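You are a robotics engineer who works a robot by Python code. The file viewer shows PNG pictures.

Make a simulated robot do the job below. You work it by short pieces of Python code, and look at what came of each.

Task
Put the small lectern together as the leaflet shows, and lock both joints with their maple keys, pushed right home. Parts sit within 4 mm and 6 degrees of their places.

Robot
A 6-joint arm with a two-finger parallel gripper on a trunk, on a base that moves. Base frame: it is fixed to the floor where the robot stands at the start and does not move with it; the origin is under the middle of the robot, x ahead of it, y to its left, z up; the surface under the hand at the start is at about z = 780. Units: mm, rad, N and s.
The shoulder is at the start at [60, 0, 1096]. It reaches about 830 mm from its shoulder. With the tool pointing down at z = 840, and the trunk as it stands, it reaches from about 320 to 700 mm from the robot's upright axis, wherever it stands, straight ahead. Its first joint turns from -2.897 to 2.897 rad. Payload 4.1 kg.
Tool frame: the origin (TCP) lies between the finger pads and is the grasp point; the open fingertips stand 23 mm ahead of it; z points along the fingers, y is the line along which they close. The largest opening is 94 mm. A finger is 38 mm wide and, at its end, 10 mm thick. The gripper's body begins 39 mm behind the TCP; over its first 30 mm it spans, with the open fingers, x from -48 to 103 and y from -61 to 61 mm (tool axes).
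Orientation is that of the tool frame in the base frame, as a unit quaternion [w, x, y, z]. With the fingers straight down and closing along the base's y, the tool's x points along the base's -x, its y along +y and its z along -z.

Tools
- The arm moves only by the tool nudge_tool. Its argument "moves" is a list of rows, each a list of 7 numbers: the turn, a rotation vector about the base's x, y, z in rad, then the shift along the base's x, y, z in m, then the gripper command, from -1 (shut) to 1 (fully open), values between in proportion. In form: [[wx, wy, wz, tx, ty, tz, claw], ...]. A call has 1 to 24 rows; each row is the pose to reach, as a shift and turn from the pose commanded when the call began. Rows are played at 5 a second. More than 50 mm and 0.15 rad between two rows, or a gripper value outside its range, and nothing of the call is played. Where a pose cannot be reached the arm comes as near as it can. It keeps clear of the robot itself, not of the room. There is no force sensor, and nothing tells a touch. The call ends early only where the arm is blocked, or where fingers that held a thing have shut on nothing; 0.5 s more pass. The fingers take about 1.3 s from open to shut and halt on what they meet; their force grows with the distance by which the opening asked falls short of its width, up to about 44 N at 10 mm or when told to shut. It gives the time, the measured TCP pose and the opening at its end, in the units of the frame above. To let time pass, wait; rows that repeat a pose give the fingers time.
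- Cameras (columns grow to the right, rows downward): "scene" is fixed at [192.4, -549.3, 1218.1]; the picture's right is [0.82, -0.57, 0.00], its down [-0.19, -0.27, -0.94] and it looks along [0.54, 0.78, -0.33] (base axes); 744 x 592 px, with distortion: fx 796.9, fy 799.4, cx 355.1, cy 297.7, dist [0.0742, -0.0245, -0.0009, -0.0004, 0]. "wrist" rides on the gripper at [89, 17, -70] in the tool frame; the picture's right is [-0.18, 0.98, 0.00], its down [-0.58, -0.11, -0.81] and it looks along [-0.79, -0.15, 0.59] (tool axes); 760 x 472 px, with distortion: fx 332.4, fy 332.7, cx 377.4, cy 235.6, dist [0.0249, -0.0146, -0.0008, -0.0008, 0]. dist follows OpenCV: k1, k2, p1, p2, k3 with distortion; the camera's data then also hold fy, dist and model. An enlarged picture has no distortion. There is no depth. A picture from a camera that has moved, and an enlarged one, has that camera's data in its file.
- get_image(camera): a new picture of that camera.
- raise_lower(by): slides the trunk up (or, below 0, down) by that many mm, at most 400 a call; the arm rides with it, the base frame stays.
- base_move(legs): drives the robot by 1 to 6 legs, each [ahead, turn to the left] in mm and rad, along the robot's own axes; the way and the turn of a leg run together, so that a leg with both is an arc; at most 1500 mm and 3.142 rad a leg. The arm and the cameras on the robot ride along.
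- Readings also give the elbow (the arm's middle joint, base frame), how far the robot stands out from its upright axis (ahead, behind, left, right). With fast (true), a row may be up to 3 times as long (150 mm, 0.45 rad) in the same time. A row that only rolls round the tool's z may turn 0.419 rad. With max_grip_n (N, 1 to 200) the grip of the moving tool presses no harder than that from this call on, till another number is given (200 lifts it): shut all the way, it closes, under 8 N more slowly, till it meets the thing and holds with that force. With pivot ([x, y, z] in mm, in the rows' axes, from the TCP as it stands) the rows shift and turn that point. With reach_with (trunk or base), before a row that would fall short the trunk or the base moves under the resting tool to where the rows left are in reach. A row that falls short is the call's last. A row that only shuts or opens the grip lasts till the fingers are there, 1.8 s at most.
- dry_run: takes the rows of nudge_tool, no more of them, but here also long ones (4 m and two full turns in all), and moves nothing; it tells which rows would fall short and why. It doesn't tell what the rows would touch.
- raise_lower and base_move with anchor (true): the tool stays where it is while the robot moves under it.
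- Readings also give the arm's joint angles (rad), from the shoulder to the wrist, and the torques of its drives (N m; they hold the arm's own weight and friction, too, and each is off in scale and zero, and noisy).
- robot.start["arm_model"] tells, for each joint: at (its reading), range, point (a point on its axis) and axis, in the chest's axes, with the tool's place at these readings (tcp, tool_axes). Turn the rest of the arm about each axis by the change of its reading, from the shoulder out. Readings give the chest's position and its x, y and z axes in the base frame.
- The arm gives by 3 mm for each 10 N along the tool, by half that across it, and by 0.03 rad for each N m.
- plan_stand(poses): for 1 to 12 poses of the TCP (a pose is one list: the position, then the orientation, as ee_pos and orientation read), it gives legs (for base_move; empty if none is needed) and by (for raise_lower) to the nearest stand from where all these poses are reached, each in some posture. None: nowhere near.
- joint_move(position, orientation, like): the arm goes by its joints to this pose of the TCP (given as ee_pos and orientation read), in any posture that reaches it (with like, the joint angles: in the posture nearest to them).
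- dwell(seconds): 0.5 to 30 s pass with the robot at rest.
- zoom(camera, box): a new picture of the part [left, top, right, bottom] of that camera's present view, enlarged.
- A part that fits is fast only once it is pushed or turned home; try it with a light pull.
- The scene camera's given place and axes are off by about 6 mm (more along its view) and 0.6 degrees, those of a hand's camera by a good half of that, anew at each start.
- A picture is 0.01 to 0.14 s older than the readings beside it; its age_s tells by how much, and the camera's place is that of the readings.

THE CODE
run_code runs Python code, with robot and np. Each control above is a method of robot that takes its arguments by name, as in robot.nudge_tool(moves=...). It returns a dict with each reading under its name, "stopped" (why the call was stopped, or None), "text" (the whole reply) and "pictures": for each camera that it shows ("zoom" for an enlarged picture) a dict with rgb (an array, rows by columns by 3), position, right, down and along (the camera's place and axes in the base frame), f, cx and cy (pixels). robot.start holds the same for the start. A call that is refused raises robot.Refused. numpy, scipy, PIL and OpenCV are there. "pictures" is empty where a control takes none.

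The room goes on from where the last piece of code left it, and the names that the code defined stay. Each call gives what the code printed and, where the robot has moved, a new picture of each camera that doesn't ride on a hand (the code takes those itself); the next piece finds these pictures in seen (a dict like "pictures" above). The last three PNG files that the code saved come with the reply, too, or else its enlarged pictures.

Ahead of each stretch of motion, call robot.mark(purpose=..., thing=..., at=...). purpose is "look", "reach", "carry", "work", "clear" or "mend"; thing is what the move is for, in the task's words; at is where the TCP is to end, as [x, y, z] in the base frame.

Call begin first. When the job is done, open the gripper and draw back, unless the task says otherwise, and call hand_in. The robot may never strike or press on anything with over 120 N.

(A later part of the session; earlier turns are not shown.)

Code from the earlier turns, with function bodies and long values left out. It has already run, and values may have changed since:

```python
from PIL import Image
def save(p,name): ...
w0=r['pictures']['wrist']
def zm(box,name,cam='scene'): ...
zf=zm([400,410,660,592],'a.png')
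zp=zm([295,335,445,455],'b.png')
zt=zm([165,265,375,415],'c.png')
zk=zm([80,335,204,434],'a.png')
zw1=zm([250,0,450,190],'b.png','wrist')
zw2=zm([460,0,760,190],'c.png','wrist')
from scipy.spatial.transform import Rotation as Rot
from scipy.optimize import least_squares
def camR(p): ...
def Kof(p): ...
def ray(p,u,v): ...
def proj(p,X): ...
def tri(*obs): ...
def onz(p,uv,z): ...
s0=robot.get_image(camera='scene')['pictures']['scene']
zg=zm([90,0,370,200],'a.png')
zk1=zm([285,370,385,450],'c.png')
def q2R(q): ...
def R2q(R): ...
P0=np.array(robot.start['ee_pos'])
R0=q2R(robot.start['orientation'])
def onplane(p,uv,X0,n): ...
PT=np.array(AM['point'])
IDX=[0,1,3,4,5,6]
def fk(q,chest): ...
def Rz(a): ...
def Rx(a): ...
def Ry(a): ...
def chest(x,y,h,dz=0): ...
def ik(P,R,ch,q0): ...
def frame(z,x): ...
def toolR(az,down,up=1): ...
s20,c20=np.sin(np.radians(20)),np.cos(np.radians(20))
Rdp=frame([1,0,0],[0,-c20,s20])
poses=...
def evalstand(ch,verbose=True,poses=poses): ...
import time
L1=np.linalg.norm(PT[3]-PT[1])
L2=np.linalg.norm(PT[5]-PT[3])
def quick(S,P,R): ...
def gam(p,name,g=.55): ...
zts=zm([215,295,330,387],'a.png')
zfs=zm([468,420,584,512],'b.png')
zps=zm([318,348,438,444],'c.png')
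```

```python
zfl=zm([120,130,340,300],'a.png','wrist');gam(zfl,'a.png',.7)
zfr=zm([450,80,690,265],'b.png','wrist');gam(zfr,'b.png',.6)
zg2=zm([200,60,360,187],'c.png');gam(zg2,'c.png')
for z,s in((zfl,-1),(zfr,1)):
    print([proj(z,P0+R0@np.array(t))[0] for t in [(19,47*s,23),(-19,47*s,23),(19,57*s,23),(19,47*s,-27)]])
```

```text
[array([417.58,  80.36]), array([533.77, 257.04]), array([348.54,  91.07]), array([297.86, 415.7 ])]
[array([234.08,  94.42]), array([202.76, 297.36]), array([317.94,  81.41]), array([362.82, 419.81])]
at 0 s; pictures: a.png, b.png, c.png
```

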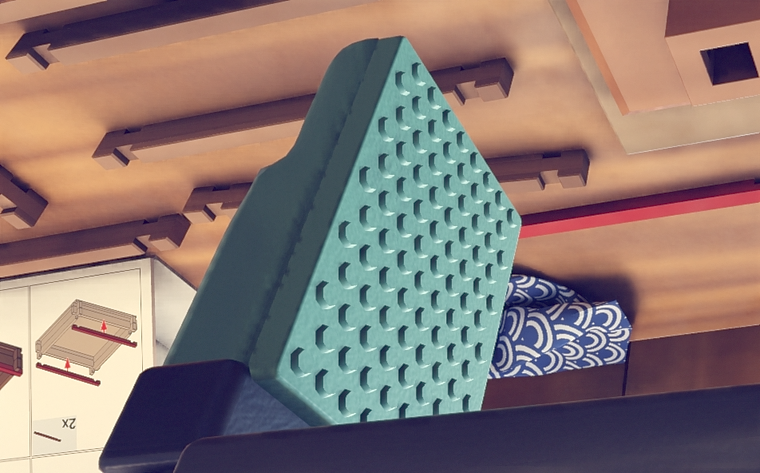

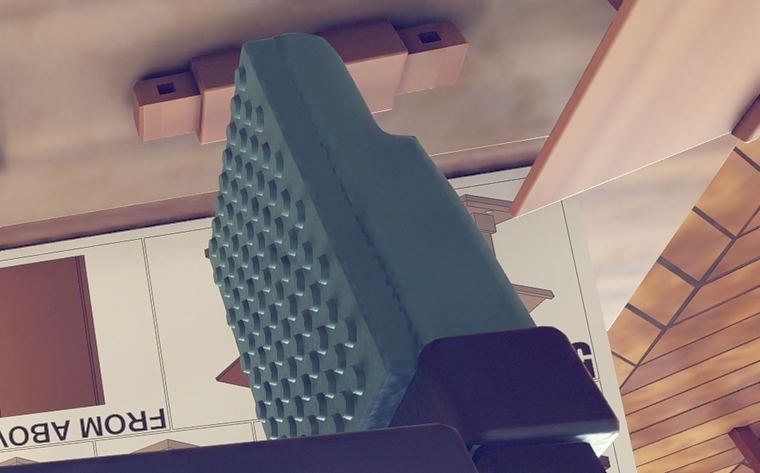

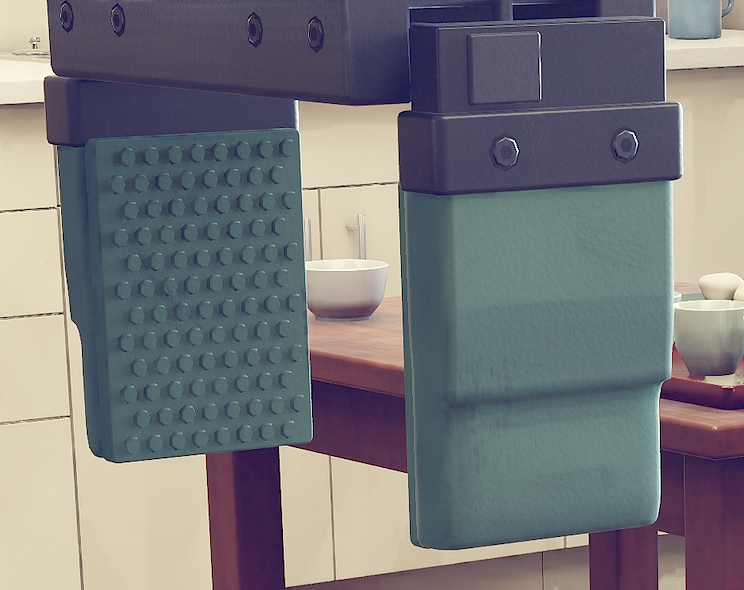

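```python
PR={}  # name: [value, prior mean, prior sigma]
def par(**kw):
    for k,v in kw.items():
        m,s=(v if isinstance(v,tuple) else (v,50)); PR[k]=[m,m,s]
class NS: pass
def cur():
    n=NS();n.__dict__.update({k:v[0] for k,v in PR.items()});return n
par(sx=(0,6),sy=(0,7),sz=(0,5),sa=(0,.5),sb=(0,.5),sc=(0,.5),wx=(0,3.5),wy=(0,3.5),wz=(0,3.5),wa=(0,.3),wb=(0,.3),wc=(0,.3),zm=(790,20))
par(fx=686,fy=-111,fa=2,Sx=22,Sy=26.5,SH=60,Mx=11,My=12,Bx=60,By=85,B1=13,B2=22,Bc=9,Hx=4.5,Hz=4.5,Hc=15,Hox=(0,.3))
par(px=698,py=136,pa=2,pb=16,pc=16,pl=50,tx=12,tz=11,tl=32,tl2=32,ph=15,ph2=15,phw=4.5,phl=4.5)
par(dx=652,dy=308,da=-90,dW=100,dt=20,dh=55,dlo=65,dhi=70,dth=7,dle=12,dlw=(6,2),dHc=15,dseam=50)
par(scx=(25,2),scy1=45,scy2=25,scz=(-48,3),padz=(-27,2),pady=(47.6,.4))
def rv(a,b,c): return Rot.from_rotvec(np.radians([a,b,c])).as_matrix()
def tag(p,cam,st=None):
    p['cam']=cam
    if st is not None: p['P']=np.array(st['ee_pos'],float);p['R']=q2R(st['orientation'])
    return p
# exact nominal mount
WR=R0.T@camR(w0);WT=R0.T@(w0['position']-P0);print(WR,WT)
def corr(p,n=None):
    n=n or cur();q=dict(p);C=camR(p)
    if p['cam']=='scene': C=rv(n.sa,n.sb,n.sc)@C;pos=p['position']+np.array([n.sx,n.sy,n.sz])
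    else:
        R=p['R'];C=R@rv(n.wa,n.wb,n.wc)@R.T@C;pos=p['position']+R@np.array([n.wx,n.wy,n.wz])
    q['right'],q['down'],q['along']=C.T;q['position']=pos;return q
def Ff(n): return np.array([n.fx,n.fy,n.zm]),Rz(n.fa)
def Fp(n): return np.array([n.px,n.py,n.zm+n.pc]),Rz(n.pa)
def Fd(n): return np.array([n.dx,n.dy,n.zm]),Rz(n.da)
def board(n,s,w,h): # desk frame: +x = high side, s along slope, h above underside
    t=np.radians(n.dt);return (s*np.cos(t)-h*np.sin(t),w,n.dh+s*np.sin(t)+h*np.cos(t))
OBS=[]
def ob(p,F,lst,sig=1.5,name=''):
    OBS.append(dict(p=p,F=F,ex=[e for e,_ in lst],code=compile('['+','.join(e for e,_ in lst)+']','','eval'),uv=np.array([u for _,u in lst],float),sig=sig,name=name))
def pts(o,n):
    L=np.array(eval(o['code'],{'B':lambda *a:board(n,*a),'np':np},n.__dict__),float);t,R=o['F'](n);return t+L@R.T
def resid(o,n):
    r=proj(corr(o['p'],n),pts(o,n))-o['uv']
    if 'nrm' in o: r=(r*o['nrm']).sum(1,keepdims=True)
    return r
def solve(free=None,obs=None,show=True):
    obs=obs or OBS;ks=free or list(PR)
    def f(x):
        n=cur();n.__dict__.update(zip(ks,x))
        return np.concatenate([(resid(o,n)/o['sig']).ravel() for o in obs]+[[(v-PR[k][1])/PR[k][2] for k,v in zip(ks,x)]])
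    s=least_squares(f,[PR[k][0] for k in ks],loss='soft_l1',f_scale=2,x_scale='jac',max_nfev=40)
    sd=np.sqrt(np.diag(np.linalg.inv(s.jac.T@s.jac)))
    for k,v in zip(ks,s.x):PR[k][0]=v
    if show: print(', '.join(f'{k}={v:.2f}({e:.1f})' for k,v,e in zip(ks,s.x,sd)))
    n=cur()
    if show: print(' | '.join(f"{o['name']} {np.sqrt((resid(o,n)**2).mean()):.1f}/{np.abs(resid(o,n)).max():.1f}" for o in obs))
for p in (zf,zp,zt,zk,zk1,zts,zfs,zps,zg,zg2,s0): tag(p,'scene',robot.start)
for p in (w0,zw1,zw2,zfl,zfr): tag(p,'wrist',robot.start)
T0=lambda n:(P0,R0)
ob(zfl,T0,[('(19,-pady,23)',(404,34)),('(-19,-pady,23)',(523,220)),('(19,-pady,padz)',(271,380))],4,'fl')
ob(zfr,T0,[('(19,pady,23)',(243,42)),('(-19,pady,23)',(211,255)),('(19,pady,padz)',(383,368))],4,'fr')
ob(zg2,T0,[('(19,pady,padz)',(95,139)),('(-19,pady,padz)',(300,128)),('(19,pady,23)',(111,464)),('(-19,pady,23)',(314,443)),('(19,-pady,23)',(411,543)),('(scx,scy1,scz)',(67,16)),('(scx,scy2,scz)',(118,19)),('(scx,-scy2,scz)',(254,30)),('(scx,-scy1,scz)',(316,34))],2.5,'g')
ob(w0,T0,[('(scx,scy1,scz)',(571,289)),('(scx,scy2,scz)',(469,297)),('(scx,-scy2,scz)',(253,314)),('(scx,-scy1,scz)',(176,321))],1.5,'scr')
ob(zfs,Ff,[('(-Sx,-Sy,SH)',(413,308)),('(-Sx,Sy,SH)',(125,156)),('(Sx,Sy,SH)',(339,62)),('(Sx,-Sy,SH)',(628,206)),('(-Mx,-My,SH)',(388,240)),('(-Mx,My,SH)',(255,171)),('(Mx,My,SH)',(362,121)),('(Mx,-My,SH)',(497,189)),('(-Sx,-Sy,B2)',(396,547)),('(-Sx,Sy,B2)',(113,385)),('(Sx,-Sy,B2)',(608,438)),('(Hox-Hx,-Sy,SH-Hc+Hz)',(495,338)),('(Hox+Hx,-Sy,SH-Hc+Hz)',(538,318)),('(Hox+Hx,-Sy,SH-Hc-Hz)',(534,374)),('(Hox-Hx,-Sy,SH-Hc-Hz)',(491,395))],name='fs')
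ob(zf,Ff,[('(-Bx,-By,0)',(439,512)),('(-Bx,-By,B1)',(441,471)),('(-Bx+Bc,-By+Bc,B2)',(440,418)),('(-Bx,By,0)',(42,257)),('(-Bx,By,B1)',(43,221)),('(-Bx+Bc,By-Bc,B2)',(82,203)),('(Bx,-By,0)',(688,360)),('(Bx,-By,B1)',(691,323)),('(Bx-Bc,-By+Bc,B2)',(652,298))],name='fb')
ob(zw1,Ff,[('(-Sx,-Sy,SH)',(338,355)),('(-Sx,Sy,SH)',(435,338)),('(Sx,Sy,SH)',(452,402)),('(Sx,-Sy,SH)',(362,418)),('(-Mx,-My,SH)',(370,367)),('(-Mx,My,SH)',(413,360)),('(Mx,My,SH)',(423,392)),('(Mx,-My,SH)',(380,399)),('(-Bx,-By,0)',(225,254)),('(-Bx,-By,B1)',(223,267)),('(-Bx+Bc,-By+Bc,B2)',(243,287)),('(-Bx,By,0)',(526,189)),('(-Bx,By,B1)',(528,202)),('(-Bx+Bc,By-Bc,B2)',(515,231)),('(Bx,By,B1)',(555,381))],name='fw')
ob(zps,Fp,[('(-pb,-pl,pc)',(445,310)),('(pb,-pl,pc)',(590,259)),('(pb,pl,pc)',(261,95)),('(-pb,pl,pc)',(120,138)),('(-pb,pl,-pc)',(123,287)),('(-pb,-pl,-pc)',(444,467)),('(-tx,-pl,tz)',(471,327)),('(tx,-pl,tz)',(569,292)),('(-tx,-pl,-tz)',(471,437)),('(-tx+1,-pl-tl,tz-1)',(593,394)),('(tx-1,-pl-tl,tz-1)',(680,362)),('(tx-1,-pl-tl,-tz+1)',(678,456)),('(-tx+1,-pl-tl,-tz+1)',(591,491)),('(-tx,pl+tl2-3,tz)',(53,107)),('(tx,pl+tl2-3,tz)',(151,77)),('(-tx,pl+tl2-3,-tz)',(56,205)),('(-tx,-pl-ph+phl,phw)',(512,381)),('(-tx,-pl-ph-phl,phw)',(544,399)),('(-tx,-pl-ph-phl,-phw)',(543,443)),('(-tx,-pl-ph+phl,-phw)',(511,425)),('(-tx,pl+ph2+phl,phw)',(82,150)),('(-tx,pl+ph2-phl,phw)',(108,163)),('(-tx,pl+ph2-phl,-phw)',(108,204)),('(-tx,pl+ph2+phl,-phw)',(83,190))],2,'ps')
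ob(zw2,Fp,[('(-tx,-pl-ph,0)',(70,287)),('(-tx,pl+ph2,0)',(322,237)),('(-pb,-pl,pc)',(104,290)),('(pb,-pl,pc)',(102,341)),('(-pb,pl,pc)',(303,252)),('(pb,pl,pc)',(287,306)),('(-pb,-pl,-pc)',(93,258)),('(-pb,pl,-pc)',(285,222)),('(-tx,pl+tl2-3,tz)',(359,243))],name='pw')
ob(zts,Fd,[('(Sx,-Sy,0)',(287,535)),('(Sx,Sy,0)',(521,474)),('(-Sx,-Sy,0)',(187,462)),('(Sx,-Sy,dseam)',(276,306)),('(Sx,Sy,dseam)',(513,249)),('(-Hx,-Sy,dHc+Hz)',(221,399)),('(Hx,-Sy,dHc+Hz)',(241,413)),('(Hx,-Sy,dHc-Hz)',(243,454)),('(-Hx,-Sy,dHc-Hz)',(223,440))],name='ds')
ob(zt,Fd,[('B(dhi,-dW,dth)',(184,277)),('B(dhi,-dW,0)',(187,293)),('B(dhi,dW,dth)',(686,163)),('B(dhi,dW,0)',(690,178)),('B(-dlo,-dW,0)',(44,306)),('B(-dlo,-dW,dth+dle)',(36,265)),('B(-dlo+dlw,dW,dth+dle)',(511,161)),('B(-dlo+dlw,dW,dth)',(515,185))],name='db')
ob(zw2,Fd,[('B(dhi,dW,dth)',(406,411)),('B(-dlo,dW,dth+dle)',(633,338)),('(Sx,Sy,0)',(477,183)),('(Sx,-Sy,0)',(533,74))],2.5,name='dw')
solve()
```

```text
[[-0.19 -0.58 -0.79]
 [ 0.98 -0.11 -0.15]
 [ 0.   -0.81  0.59]] [ 90.31  16.48 -71.82]
sx=-0.16(2.4), sy=-3.64(3.3), sz=-0.68(1.0), sa=0.70(0.1), sb=-0.04(0.1), sc=-0.53(0.2), wx=-4.61(0.5), wy=-1.12(0.3), wz=-3.53(0.6), wa=-0.26(0.1), wb=-0.16(0.1), wc=-0.11(0.1), zm=793.16(2.4), fx=694.09(1.7), fy=-110.87(1.0), fa=2.06(0.2), Sx=22.66(0.2), Sy=26.76(0.2), SH=59.24(0.5), Mx=11.48(0.2), My=12.42(0.1), Bx=59.68(0.4), By=84.68(0.6), B1=13.45(0.4), B2=21.58(0.3), Bc=9.15(0.2), Hx=4.50(0.1), Hz=4.49(0.1), Hc=15.90(0.2), Hox=-0.04(0.2), px=706.10(2.0), py=138.12(1.9), pa=2.55(0.2), pb=17.45(0.2), pc=15.83(0.2), pl=49.62(0.4), tx=11.79(0.2), tz=10.78(0.2), tl=31.95(0.4), tl2=33.07(0.5), ph=15.87(0.3), ph2=16.50(0.4), phw=4.42(0.2), phl=4.37(0.2), dx=658.46(2.0), dy=306.22(3.0), da=-91.20(0.3), dW=99.43(0.7), dt=19.80(0.2), dh=60.32(0.6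), dlo=65.10(1.4), dhi=71.17(0.9), dth=5.55(0.5), dle=9.66(0.6), dlw=6.06(1.3), dHc=15.76(0.3), dseam=49.42(0.4), scx=26.61(0.3), scy1=39.27(0.4), scy2=21.64(0.3), scz=-47.93(0.5), padz=-28.72(0.4), pady=47.70(0.3)
fl 2.0/3.9 | fr 2.1/3.0 | g 1.0/1.9 | scr 0.4/0.7 | fs 0.6/1.3 | fb 0.6/1.2 | fw 0.6/1.2 | ps 1.2/3.1 | pw 1.3/3.1 | ds 0.6/1.6 | db 0.7/1.3 | dw 1.7/3.6
at 0 s; pictures: none, as the robot has not moved
```

```python
zk1=tag(zm([303,385,353,425],'a.png'),'scene');gam(zk1,'a.png',.8)
zk2=tag(zm([117,367,160,401],'b.png'),'scene');gam(zk2,'b.png',.8)
zkw=tag(zm([520,45,600,92],'c.png','wrist'),'wrist',robot.start)
print(zk1['f'],zk2['f'],zkw['f'])
```

```text
11817.7 12357.2 3189.9
at 0 s; pictures: a.png, b.png, c.png
```

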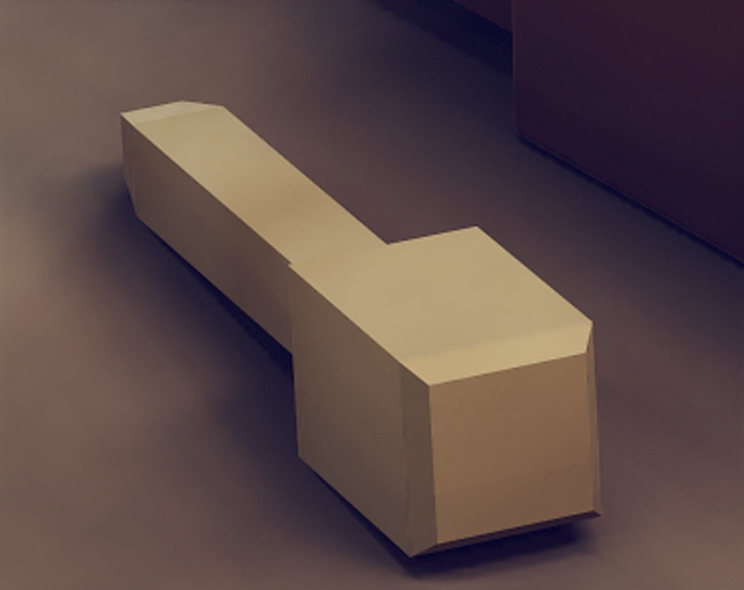

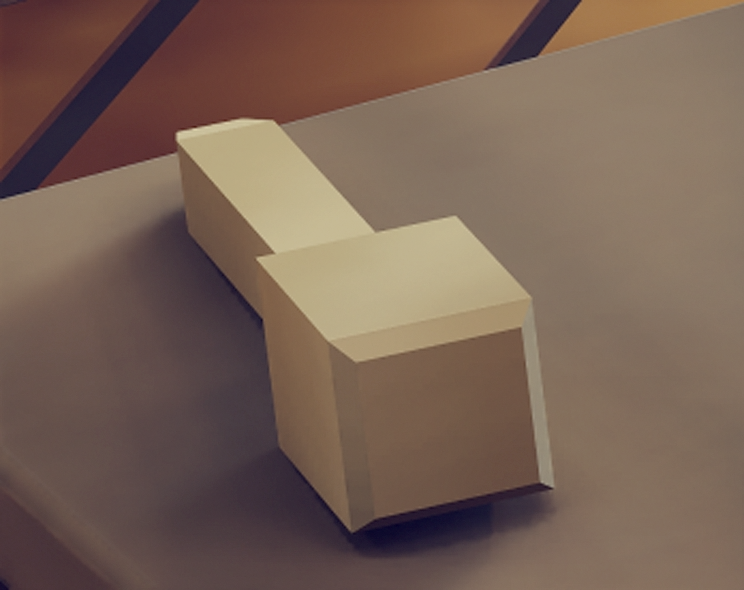

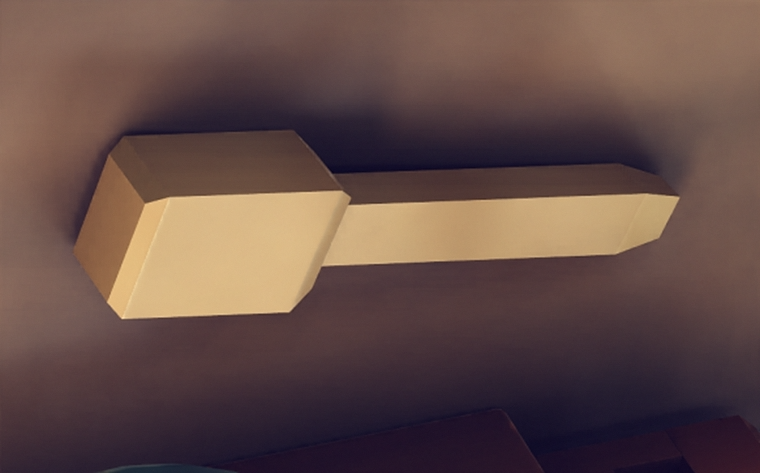

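```python
par(kw=8,kh=8,kl=22,kc=(2,1),ki=(1,1),uw=4,uh=4,ul=42,uc=(5,2),ui=(1,1),k1x=658,k1y=158,k1a=-2,k1t=-6,k2x=487,k2y=330,k2a=-2,k2t=-6)
def Fk1(n): R=Rz(n.k1a)@Rx(n.k1t);return np.array([n.k1x,n.k1y,n.zm-(R@[0,-n.kc,-n.kh])[2]]),R
def Fk2(n): R=Rz(n.k2a)@Rx(n.k2t);return np.array([n.k2x,n.k2y,n.zm-(R@[0,-n.kc,-n.kh])[2]]),R
def KP(w,a,b):
    return {'rear':f'({a}*(kw-ki),-kl,{b}*(kh-ki))','r':f'({a}*kw,-kl+kc,{b}*kh)','f':f'({a}*kw,-kc,{b}*kh)','front':f'({a}*(kw-ki),0,{b}*(kh-ki))','s':f'({a}*uw,ul-uc,{b}*uh)','tip':f'({a}*(uw-ui),ul,{b}*(uh-ui))'}[w]
ob(zk1,Fk1,[(KP('rear',-1,1),(428,385)),(KP('rear',1,1),(585,351)),(KP('rear',1,-1),(593,511)),(KP('rear',-1,-1),(437,545)),(KP('r',-1,1),(401,361)),(KP('r',1,1),(593,321)),(KP('r',1,-1),(602,516)),(KP('r',-1,-1),(411,557)),(KP('f',-1,1),(289,265)),(KP('f',1,1),(477,226)),(KP('f',-1,-1),(300,457)),(KP('s',-1,1),(132,124)),(KP('s',1,1),(224,105)),(KP('s',-1,-1),(138,216)),(KP('tip',-1,1),(120,113)),(KP('tip',1,1),(183,100))],3,'k1s')
ob(zk2,Fk2,[(KP('rear',-1,1),(356,362)),(KP('rear',1,1),(522,326)),(KP('rear',1,-1),(540,484)),(KP('rear',-1,-1),(376,519)),(KP('r',-1,1),(328,340)),(KP('r',1,1),(531,297)),(KP('r',1,-1),(554,489)),(KP('r',-1,-1),(353,533)),(KP('f',-1,1),(256,257)),(KP('f',1,1),(456,215)),(KP('f',-1,-1),(280,448)),(KP('s',-1,1),(177,141)),(KP('s',1,1),(273,120)),(KP('s',-1,-1),(189,232)),(KP('tip',-1,1),(176,131)),(KP('tip',1,1),(243,118))],3,'k2s')
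ob(zkw,Fk1,[(KP('rear',-1,1),(145,203)),(KP('rear',1,1),(108,302)),(KP('rear',1,-1),(74,251)),(KP('rear',-1,-1),(110,153)),(KP('r',-1,1),(168,197)),(KP('r',1,1),(123,319)),(KP('r',-1,-1),(125,136)),(KP('f',-1,1),(341,190)),(KP('f',1,1),(290,312)),(KP('f',-1,-1),(293,130)),(KP('front',-1,1),(351,196)),(KP('s',-1,1),(644,194)),(KP('s',1,1),(616,253)),(KP('s',-1,-1),(618,164)),(KP('tip',-1,1),(680,197)),(KP('tip',1,1),(660,238)),(KP('tip',-1,-1),(660,176))],3,'k1w')
solve()
```

```text
sx=-0.22(2.4), sy=-3.91(3.3), sz=-0.54(1.0), sa=0.70(0.1), sb=-0.01(0.1), sc=-0.52(0.2), wx=-4.69(0.5), wy=-1.08(0.3), wz=-3.54(0.6), wa=-0.26(0.1), wb=-0.13(0.1), wc=-0.09(0.1), zm=792.97(2.3), fx=693.94(1.7), fy=-110.99(1.0), fa=2.05(0.2), Sx=22.66(0.2), Sy=26.77(0.2), SH=59.30(0.5), Mx=11.47(0.2), My=12.43(0.1), Bx=59.66(0.4), By=84.69(0.6), B1=13.51(0.4), B2=21.62(0.3), Bc=9.14(0.2), Hx=4.50(0.1), Hz=4.49(0.1), Hc=15.91(0.2), Hox=-0.05(0.2), px=705.91(1.9), py=138.01(1.8), pa=2.55(0.2), pb=17.44(0.2), pc=15.88(0.2), pl=49.61(0.4), tx=11.79(0.2), tz=10.78(0.2), tl=31.94(0.4), tl2=33.10(0.5), ph=15.86(0.3), ph2=16.56(0.4), phw=4.42(0.2), phl=4.37(0.2), dx=658.31(1.9), dy=306.29(2.8), da=-91.24(0.3), dW=99.44(0.7), dt=19.80(0.2), dh=60.38(0.6), dlo=65.12(1.4), dhi=71.31(0.9), dth=5.54(0.5), dle=9.67(0.6), dlw=5.96(1.3), dHc=15.79(0.3), dseam=49.46(0.4), scx=26.60(0.3), scy1=39.25(0.4), scy2=21.63(0.3), scz=-47.95(0.5), padz=-28.74(0.4), pady=47.69(0.3), kw=7.96(0.1), kh=8.02(0.1), kl=26.92(0.4), kc=2.05(0.2), ki=1.46(0.1), uw=3.97(0.1), uh=4.01(0.1), ul=48.62(0.6), uc=6.00(0.3), ui=1.22(0.1), k1x=648.62(1.6), k1y=150.24(1.8), k1a=-11.01(0.2), k1t=-4.92(0.2), k2x=492.23(1.3), k2y=339.00(3.1), k2a=-6.14(0.2), k2t=-4.94(0.2)
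fl 2.0/3.9 | fr 2.2/3.3 | g 1.0/1.8 | scr 0.4/0.7 | fs 0.6/1.3 | fb 0.6/1.2 | fw 0.6/1.1 | ps 1.1/3.0 | pw 1.4/3.4 | ds 0.5/1.5 | db 0.7/1.4 | dw 1.8/4.3 | k1s 0.6/1.3 | k2s 0.4/1.1 | k1w 0.9/3.2
at 0 s; pictures: none, as the robot has not moved
```

```python
robot.mark(purpose='reach',thing='lectern post',at=[483,-42,1065])
st=robot.raise_lower(by=-80)
st=robot.base_move(legs=[[0,-1.4],[207,0],[154,1.4]],anchor=True)
print(st['text'])
r=robot.get_image(camera='wrist');w1=tag(r['pictures']['wrist'],'wrist',st);save(w1,'a.png');print(r['text'])
print(w1['R'].T@camR(w1),w1['R'].T@(w1['position']-w1['P']))
```

```text
t: 16.8
ee_pos: [482.3, -45.4, 1063.8]
orientation: [0.0, 0.0, 1.0, 0.0]
grip_width: 94.0
joint angles: [-1.775, 0.361, 0.0, 1.475, -0.002, 1.306, 0.363]
joint torques: [-1.41, -15.13, -0.26, -7.79, 0.01, 0.2, -0.21]
elbow: [170.4, -165.7, 1295.1]
trunk travel left (down, up): [-446.0, 144.0]
robot x, y, heading: [21.4, -157.2, -1.413]
stands out: [255.0, 255.0, 519.0, 268.0]
chest position: [24.4, -155.7, 1016.2]
chest axes: [[0.1572, -0.9876, -0.0002], [0.9876, 0.1572, -0.0002], [0.0002, -0.0002, 1.0]]
cut short: leg 2
taken
[[-0.18 -0.58 -0.79]
 [ 0.98 -0.11 -0.15]
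 [ 0.   -0.81  0.59]] [ 91.1  16.5 -70.6]
at 17 s; pictures: scene, a.png
```

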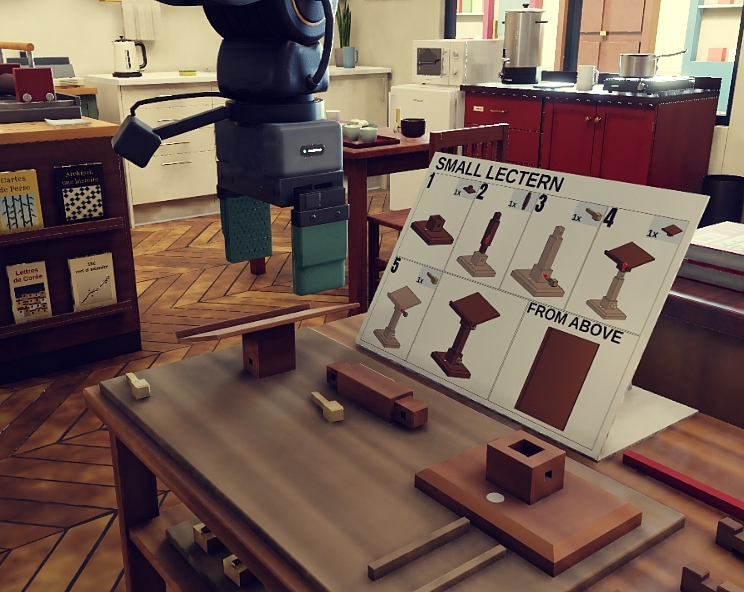

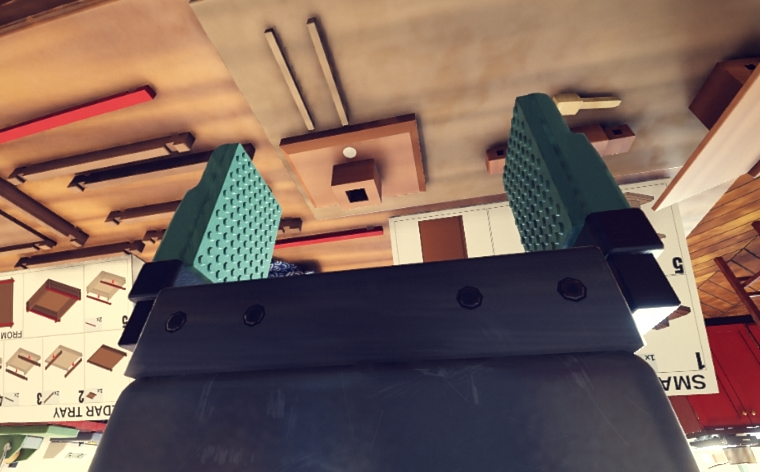

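```python
print({k:v for k,v in st.items() if k not in('pictures','text')})
st1=st
def CH(st): return (np.array(st['chest position']),np.array(st['chest axes']).T)
print(fk(np.array(st['joint angles']),CH(st)))
print(r.keys())
```

```text
{'stopped': None, 't': 16.8, 'ee_pos': [482.3, -45.4, 1063.8], 'orientation': [0.0, 0.0, 1.0, 0.0], 'grip_width': 94.0, 'joint angles': [-1.775, 0.361, 0.0, 1.475, -0.002, 1.306, 0.363], 'joint torques': [-1.41, -15.13, -0.26, -7.79, 0.01, 0.2, -0.21], 'elbow': [170.4, -165.7, 1295.1], 'trunk travel left (down, up)': [-446.0, 144.0], 'robot x, y, heading': [21.4, -157.2, -1.413], 'stands out': [255.0, 255.0, 519.0, 268.0], 'chest position': [24.4, -155.7, 1016.2], 'chest axes': [[0.1572, -0.9876, -0.0002], [0.9876, 0.1572, -0.0002], [0.0002, -0.0002, 1.0]], 'cut short': 'leg 2'}
(array([ 477.62,  -34.53, 1063.31]), array([[-1.  ,  0.  ,  0.  ],
       [ 0.  ,  1.  , -0.01],
       [-0.  , -0.01, -1.  ]]), array([[  30.51, -205.73,  853.79],
       [  30.02, -204.16, 1014.59],
       [ 163.86, -150.39, 1293.78],
       [ 270.06, -110.17, 1300.5 ],
       [ 476.96,  -32.48, 1240.34],
       [ 477.22,  -33.24, 1170.33]]))
dict_keys(['stopped', 'text', 'taken', 'pictures'])
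at 17 s; pictures: none, as the robot has not moved
```

```python
print(robot.dry_run(moves=[[0,0,0,-.0015*i,.01*i,0,1] for i in range(1,20)])['text'])
```

```text
would fall short: row 3, 4, 5, 6, 7, 8, 9, 10, 11, 12, 13, 14, 15, 16, 17, 18, 19 (row 3: the arm would meet the robot's body; short by 9.0 mm and 0.0 rad; no clear posture reaches the last pose from here; it does with the base -200.0 mm ahead and 0.0 to the left; with reach_with the robot looks for a place from which the rows are in reach)
at 17 s; pictures: scene
```

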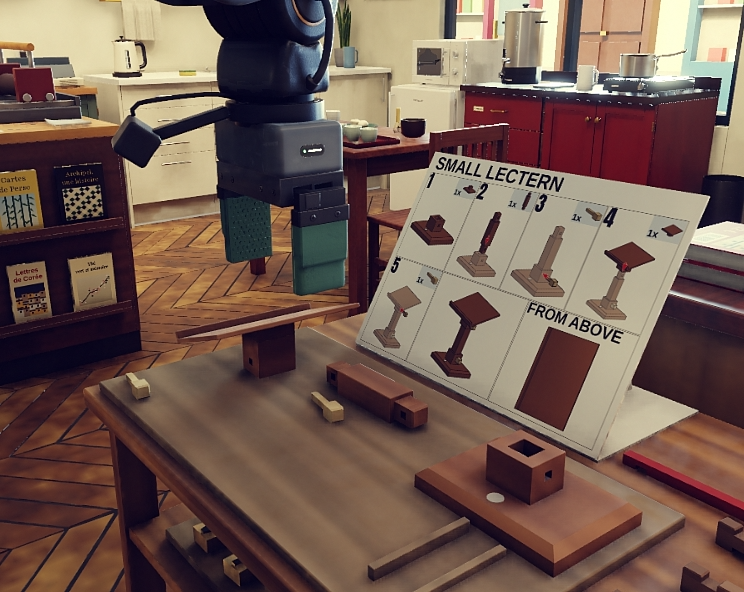

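```python
zA=tag(zm([250,90,450,215],'a.png','wrist'),'wrist',st1)
zgA=tag(zm([205,175,365,302],'b.png'),'scene',st1)
robot.mark(purpose='reach',thing='lectern post',at=[483,-42,1065])
st=robot.base_move(legs=[[192,1.24]],anchor=True)
print(st['text'])
r=robot.get_image(camera='wrist');w2=tag(r['pictures']['wrist'],'wrist',st);save(w2,'c.png')
print(w2['R'].T@camR(w2),w2['R'].T@(w2['position']-w2['P']))
st2=st
```

```text
t: 27.3
ee_pos: [483.7, -47.5, 1065.5]
orientation: [-0.001, 0.0, 1.0, -0.001]
grip_width: 94.0
joint angles: [-0.913, 0.017, 0.0, 1.916, 0.002, 1.21, 0.74]
joint torques: [-1.66, -9.35, -0.43, -7.62, -0.1, 0.19, -0.2]
elbow: [240.9, -267.8, 1328.3]
trunk travel left (down, up): [-446.0, 144.0]
robot x, y, heading: [152.5, -287.0, -0.173]
stands out: [338.0, 255.0, 356.0, 268.0]
chest position: [152.4, -285.9, 1015.5]
chest axes: [[0.9849, -0.1733, 0.0], [0.1733, 0.9849, -0.0001], [0.0, 0.0001, 1.0]]
[[-0.18 -0.58 -0.79]
 [ 0.98 -0.11 -0.15]
 [-0.   -0.81  0.59]] [ 89.24  14.86 -69.75]
at 27 s; pictures: scene, a.png, b.png, c.png
```

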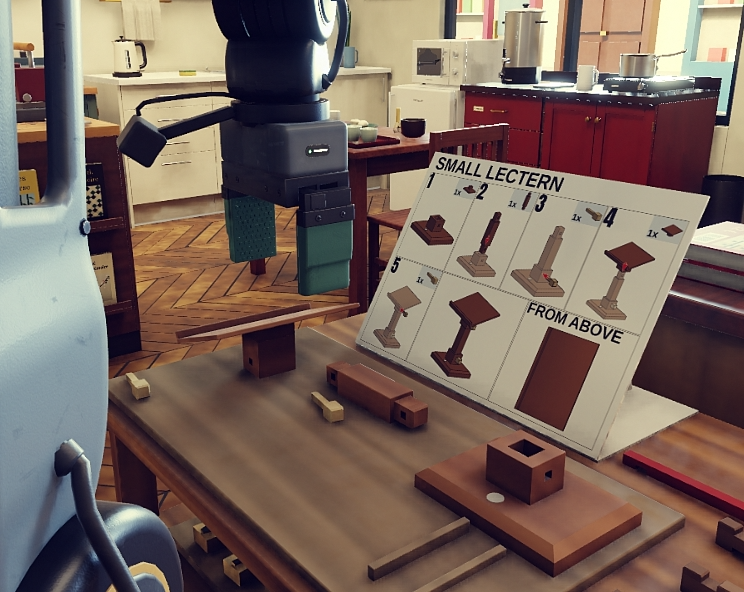

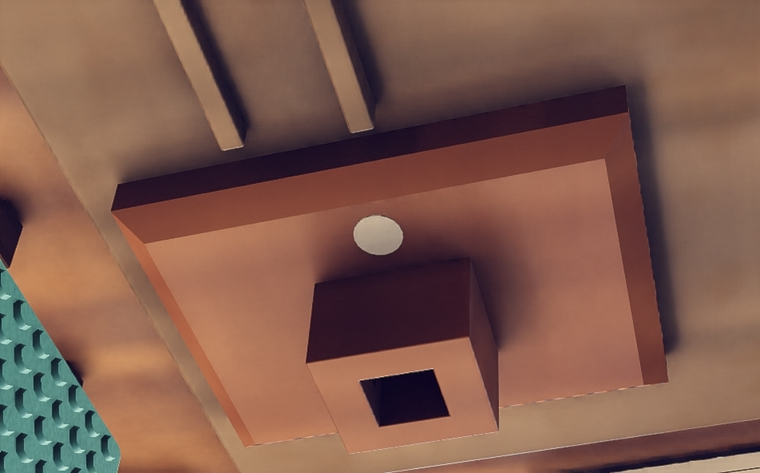

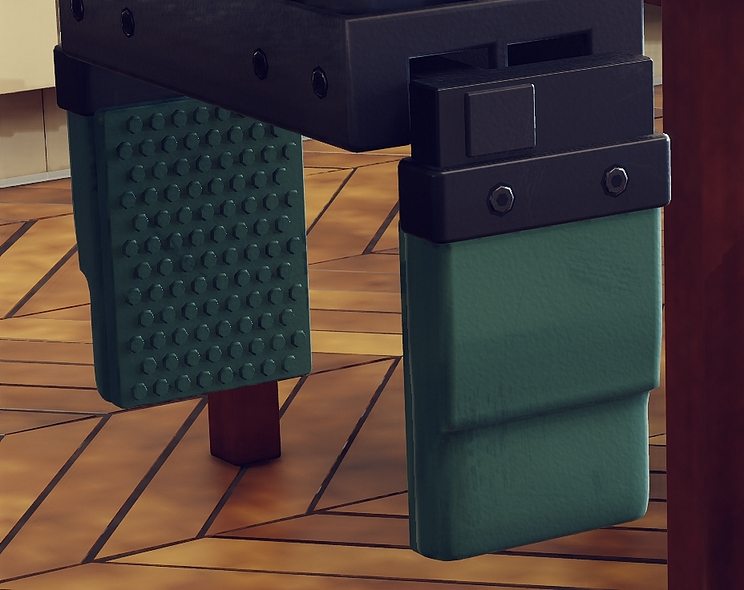

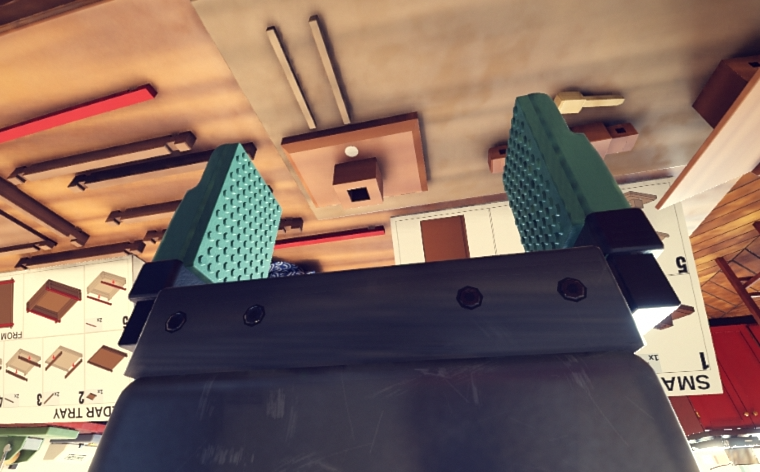

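```python
from scipy.ndimage import gaussian_filter1d, map_coordinates, gaussian_filter
from scipy.spatial.transform import Slerp
zB=tag(robot.zoom(camera='wrist',box=[250,90,450,215])['pictures']['zoom'],'wrist',st2)
zgB=tag(robot.zoom(camera='scene',box=[205,175,365,302])['pictures']['zoom'],'scene',st2)
def CHc(st): p,R=CH(st);return p+R@np.array([11.7,2.4,-1]),R
S=NS();S.P=np.array([483.3,-46.5,1065.]);S.R=q2R(st['orientation']);S.g=94.;S.st=st
def ang(A,B): return np.linalg.norm(Rot.from_matrix(A@B.T).as_rotvec())
def path(wps,v=36,w=.125,blend=.06,start=None,nmin=3):
    """wps: list of (P,R,opening). returns poses at 5 Hz, eased, corners rounded"""
    W=[start or (S.P,S.R,S.g)]+[(np.array(p,float),R,g) for p,R,g in wps]
    d=[max(np.linalg.norm(b[0]-a[0])/v,ang(a[1],b[1])/w,1e-3) for a,b in zip(W,W[1:])];T=np.r_[0,np.cumsum(d)]
    N=400;t=np.linspace(0,T[-1],N)
    P=np.array([np.interp(t,T,[x[0][k] for x in W]) for k in range(3)]).T;G=np.interp(t,T,[x[2] for x in W])
    Q=Slerp(T,Rot.from_matrix([x[1] for x in W]))(t).as_quat()
    for i in range(1,N):
        if Q[i]@Q[i-1]<0:Q[i]*=-1
    def sm(A):
        B=np.r_[2*A[0]-A[:0:-1],A,2*A[-1]-A[-2::-1]];return gaussian_filter1d(B,blend*N,axis=0)[N-1:2*N-1]
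    if len(W)>2:P=sm(P);Q=sm(Q)
    n=max(nmin,int(np.ceil(T[-1]+min(2,T[-1]*.4))));k=np.arange(n)+.5;vel=np.minimum(1,np.minimum(k,n-k)/2.);u=np.cumsum(vel)/vel.sum()*(N-1)
    f=lambda A:np.array([np.interp(u,np.arange(N),A[:,j]) for j in range(A.shape[1])]).T
    return list(zip(f(P),Rot.from_quat(f(Q)).as_matrix(),np.interp(u,np.arange(N),G)))
def rows(ps): return [[*map(float,Rot.from_matrix(R@S.R.T).as_rotvec()),*map(float,(P-S.P)/1000),float(np.clip(g/47-1,-1,1))] for P,R,g in ps]
def check(ps,q=None,every=3):
    q=np.array(S.st['joint angles']) if q is None else q;ch=CHc(S.st)
    for i,(P,R,g) in enumerate(ps):
        q,e=ik(P,R,ch,q)
        if i%every==0 or i==len(ps)-1 or e>1:print(i,P.round(),q[IDX],'ERR %.1f'%e if e>1 else '')
    return q
def play(ps,**kw):
    for i in range(0,len(ps),24):
        c=ps[i:i+24];st=robot.nudge_tool(moves=rows(c),**kw);S.st=st
        if st['stopped'] or 'cut short' in st:
            print('STOPPED',st['text']);S.P=np.array(st['ee_pos']);S.R=q2R(st['orientation']);return st
        S.P,S.R,S.g=c[-1]
    print('t',st['t'],'cmd',S.P,'ee-cmd',st['ee_pos']-S.P,'rot',np.degrees(Rot.from_matrix(q2R(st['orientation'])@S.R.T).as_rotvec()),'grip',st['grip_width'],'q',st['joint angles'],'tau',st['joint torques'],'trunk',st['trunk travel left (down, up)'])
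    return st
n=cur();t,R=Fp(n)
Rg=toolR(90+n.pa,45);Pg=t+R@[0,12,19]
ps=path([(Pg+R@[0,-25,75],Rg,54)]);check(ps);print(len(ps),robot.dry_run(moves=rows(ps))['text'])
for nm,P,R in poses[:13]+[('k2pre',[697,-240,953],toolR(92,-15,-1)),('k2in',[695,-172,953],toolR(92,-15,-1))]:
    print(nm,robot.plan_stand(poses=[list(map(float,np.array(P)+[7,0,3]))+R2q(R)])['text'].replace('\n',' '))
```

```text
0 [ 487.  -43. 1062.] [-0.91  0.04  1.9   0.02  1.22  0.75] 
3 [ 531.  -10. 1030.] [-0.83  0.24  1.76  0.21  1.16  0.88] 
6 [579.  27. 996.] [-0.77  0.44  1.61  0.42  1.1   1.02] 
9 [627.  64. 961.] [-0.73  0.63  1.46  0.63  1.03  1.18] 
12 [675. 101. 926.] [-0.71  0.82  1.3   0.83  0.94  1.35] 
15 [706. 125. 903.] [-0.71  0.95  1.17  0.96  0.87  1.47] 
16 every row is in reach
post pick legs: [[0.0, -1.571], [-150.0, 0.0], [0.0, 1.571]] by: 0.0
post pre legs: [] by: 0.0
post pl legs: [] by: 0.0
k1 pick legs: [] by: -100.0
k1 pre legs: [] by: 0.0
k1 in legs: [] by: 0.0
desk pre legs: [[0.0, -1.571], [-75.0, 0.0], [0.0, 1.571]] by: -100.0
desk pick legs: [[0.0, -1.571], [-150.0, 0.0], [0.0, 1.571]] by: 0.0
desk up legs: [[0.0, -1.571], [-75.0, 0.0], [0.0, 1.571]] by: 0.0
desk above legs: [] by: 0.0
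desk pl legs: [] by: 0.0
desk out legs: [] by: 0.0
k2 pick legs: [] by: -100.0
k2pre legs: [] by: 0.0
k2in legs: [] by: 0.0
at 27 s; pictures: scene, 041_zoom.png, 042_zoom.png
```

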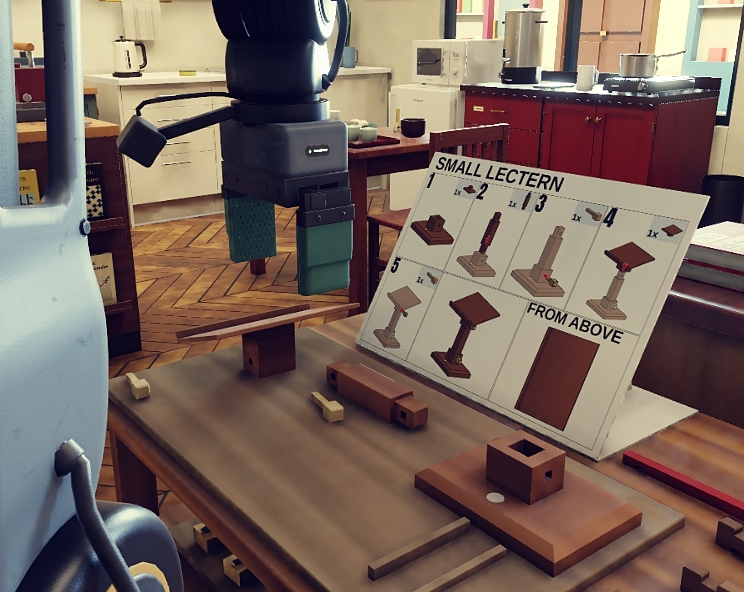

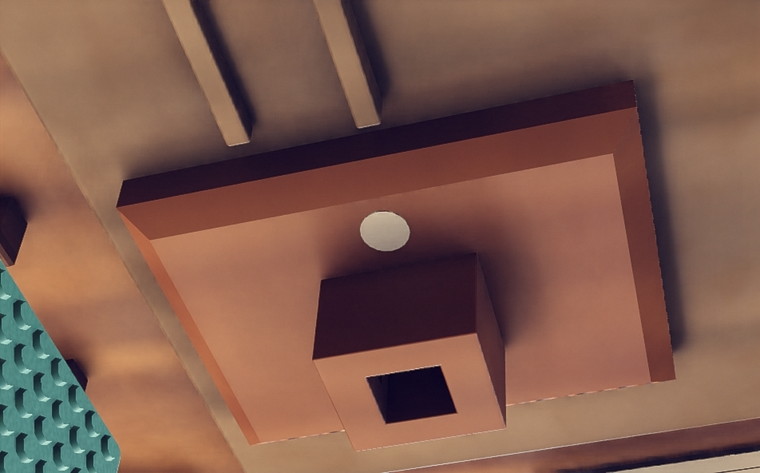

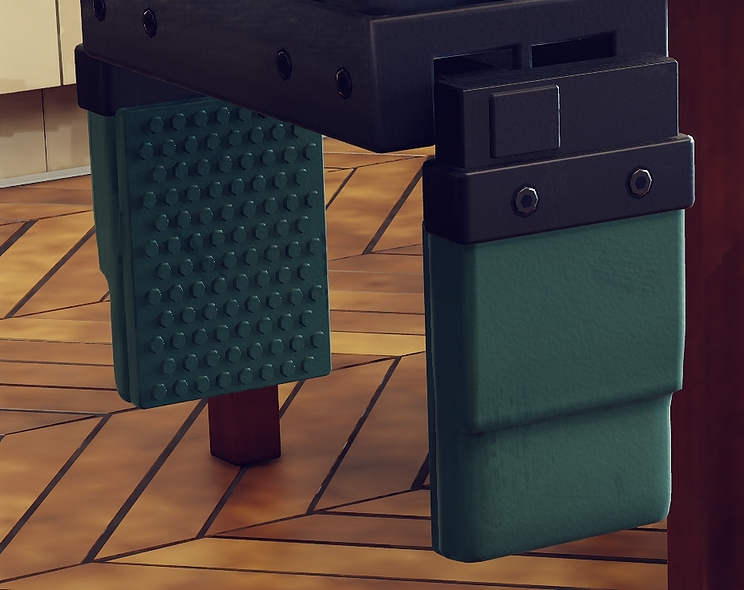

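```python
def dry(ps): return robot.dry_run(moves=rows([(np.array(p,float),R,g) for p,R,g in ps]))['text']
print(dry([ps[-1],(Pg,Rg,54)]))
print(dry([ps[-1],([646,125,823],toolR(79,35),40)]))
print(dry([([492,300,900],toolR(84,20),40),([492,300,821],toolR(84,20),40)]))
print(dry([([500,200,1000],Rdp,40),([520,288,863],Rdp,40),([575,288,863],Rdp,40)]))
evalstand(CHc(S.st),poses=[('pp',Pg,Rg),('dp',[575,288,863],Rdp),('k2',[492,300,821],toolR(84,20)),('k2pre',[697,-240,953],toolR(92,-15,-1)),('k1',[646,125,823],toolR(79,35)),('ppl',[676,-111,890],toolR(2,45,-1))])
```

```text
every row is in reach
every row is in reach
every row is in reach
every row is in reach
pp         [-0.75  1.13  1.06 -2.11 -0.8  -1.73] [-0.75  1.13  1.06  1.03  0.8   1.41]
dp         [-1.44  1.43  0.74  1.4  -1.31 -2.87] [-1.44  1.43  0.74 -1.74  1.31  0.27]
k2         [-1.2   1.04  1.52 -0.66 -0.72 -2.76] [-1.2   1.04  1.52  2.48  0.72  0.38]
k2pre      [ 0.06  0.98  1.55 -1.63 -1.93  0.65] [ 0.06  0.98  1.55  1.51  1.93 -2.49]
k1         [-0.78  0.91  1.62 -1.33 -0.64 -2.38] [-0.78  0.91  1.62  1.82  0.64  0.76]
ppl        [-0.66  0.46  2.11 -2.01  0.35  2.37] [-0.66  0.46  2.11  1.13 -0.35 -0.77]
at 27 s; pictures: scene
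```

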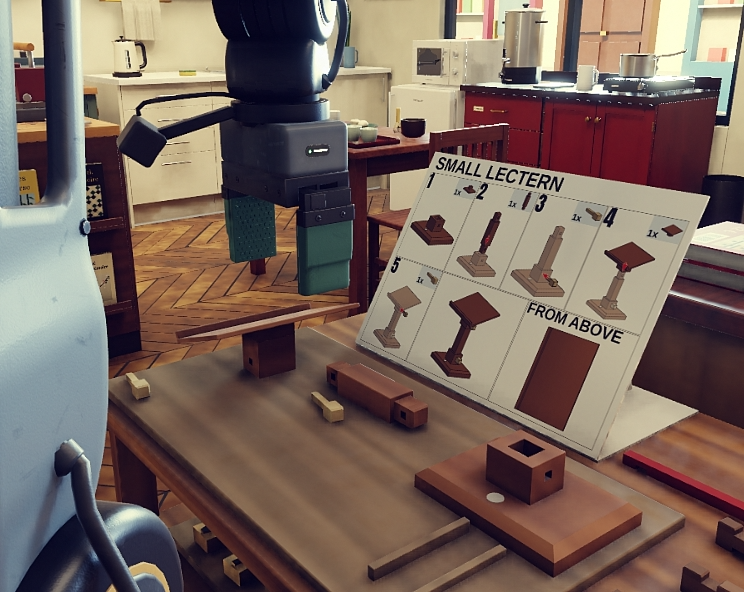

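```python
def snap():
    w=tag(robot.get_image(camera='wrist')['pictures']['wrist'],'wrist',S.st)
    Rt=camR(w)@WR.T;print('cam-based tool - cmd',w['position']-Rt@np.array([89.5,16.7,-70.2])-S.P,np.degrees(Rot.from_matrix(Rt@S.R.T).as_rotvec()))
    p,r,_=fk(np.array(S.st['joint angles']),CHc(S.st));print('fk - cmd',p-S.P,np.degrees(Rot.from_matrix(r@S.R.T).as_rotvec()))
    return w
robot.mark(purpose='reach',thing='lectern post',at=list(map(float,Pg)))
st3=play(ps);w3=snap();save(w3,'a.png')
```

```text
t 31.0 cmd [706.49 125.02 902.85] ee-cmd [ 1.71 -2.22  0.35] rot [ 0.08 -0.03  0.06] grip 53.5 q [-0.705, 0.941, 0.0, 1.169, 0.963, 0.867, 1.464] tau [-1.97, -21.13, -0.39, -7.44, 0.68, 0.14, -0.24] trunk [-446.0, 144.0]
cam-based tool - cmd [ 0.56 -2.53 -0.48] [ 0.04 -0.37 -0.03]
fk - cmd [ 2.81 -1.91  2.99] [ 0.1  -0.65 -0.05]
at 31 s; pictures: scene, a.png
```

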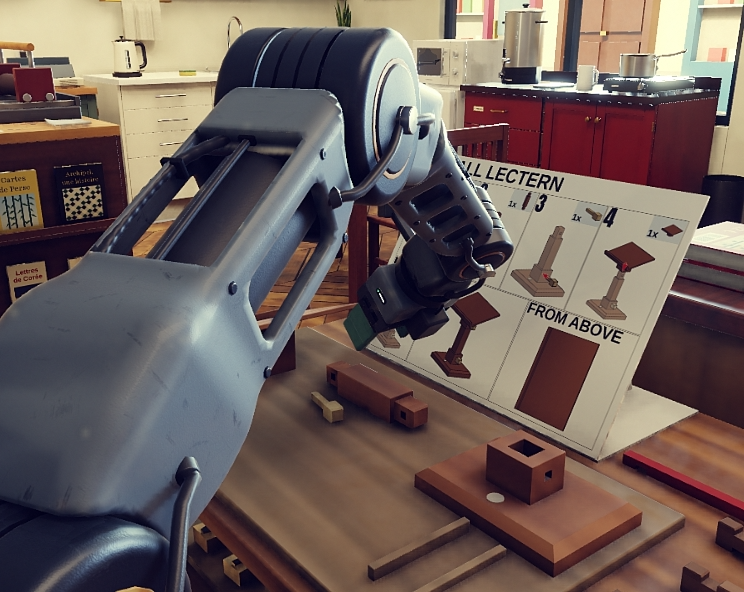

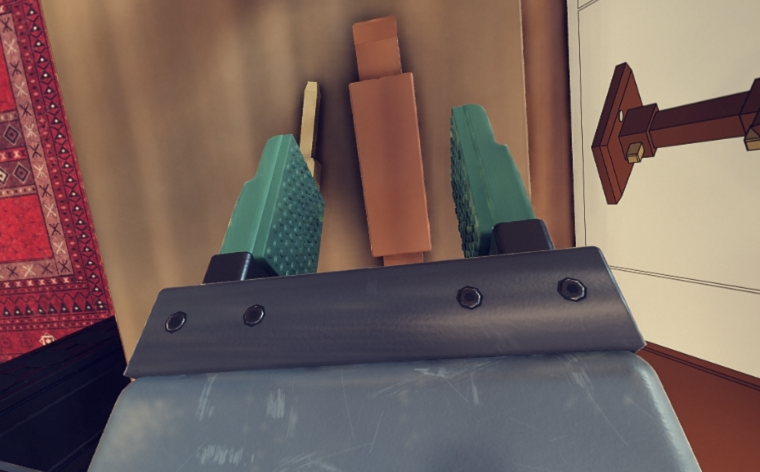

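```python
z3p=tag(zm([230,0,520,275],'a.png','wrist'),'wrist',st3)
z3g=tag(zm([330,215,520,366],'b.png'),'scene',st3);gam(z3g,'b.png',.5)
z3l=zm([560,40,760,230],'c.png','wrist')
```

```text
at 31 s; pictures: a.png, b.png, c.png
```

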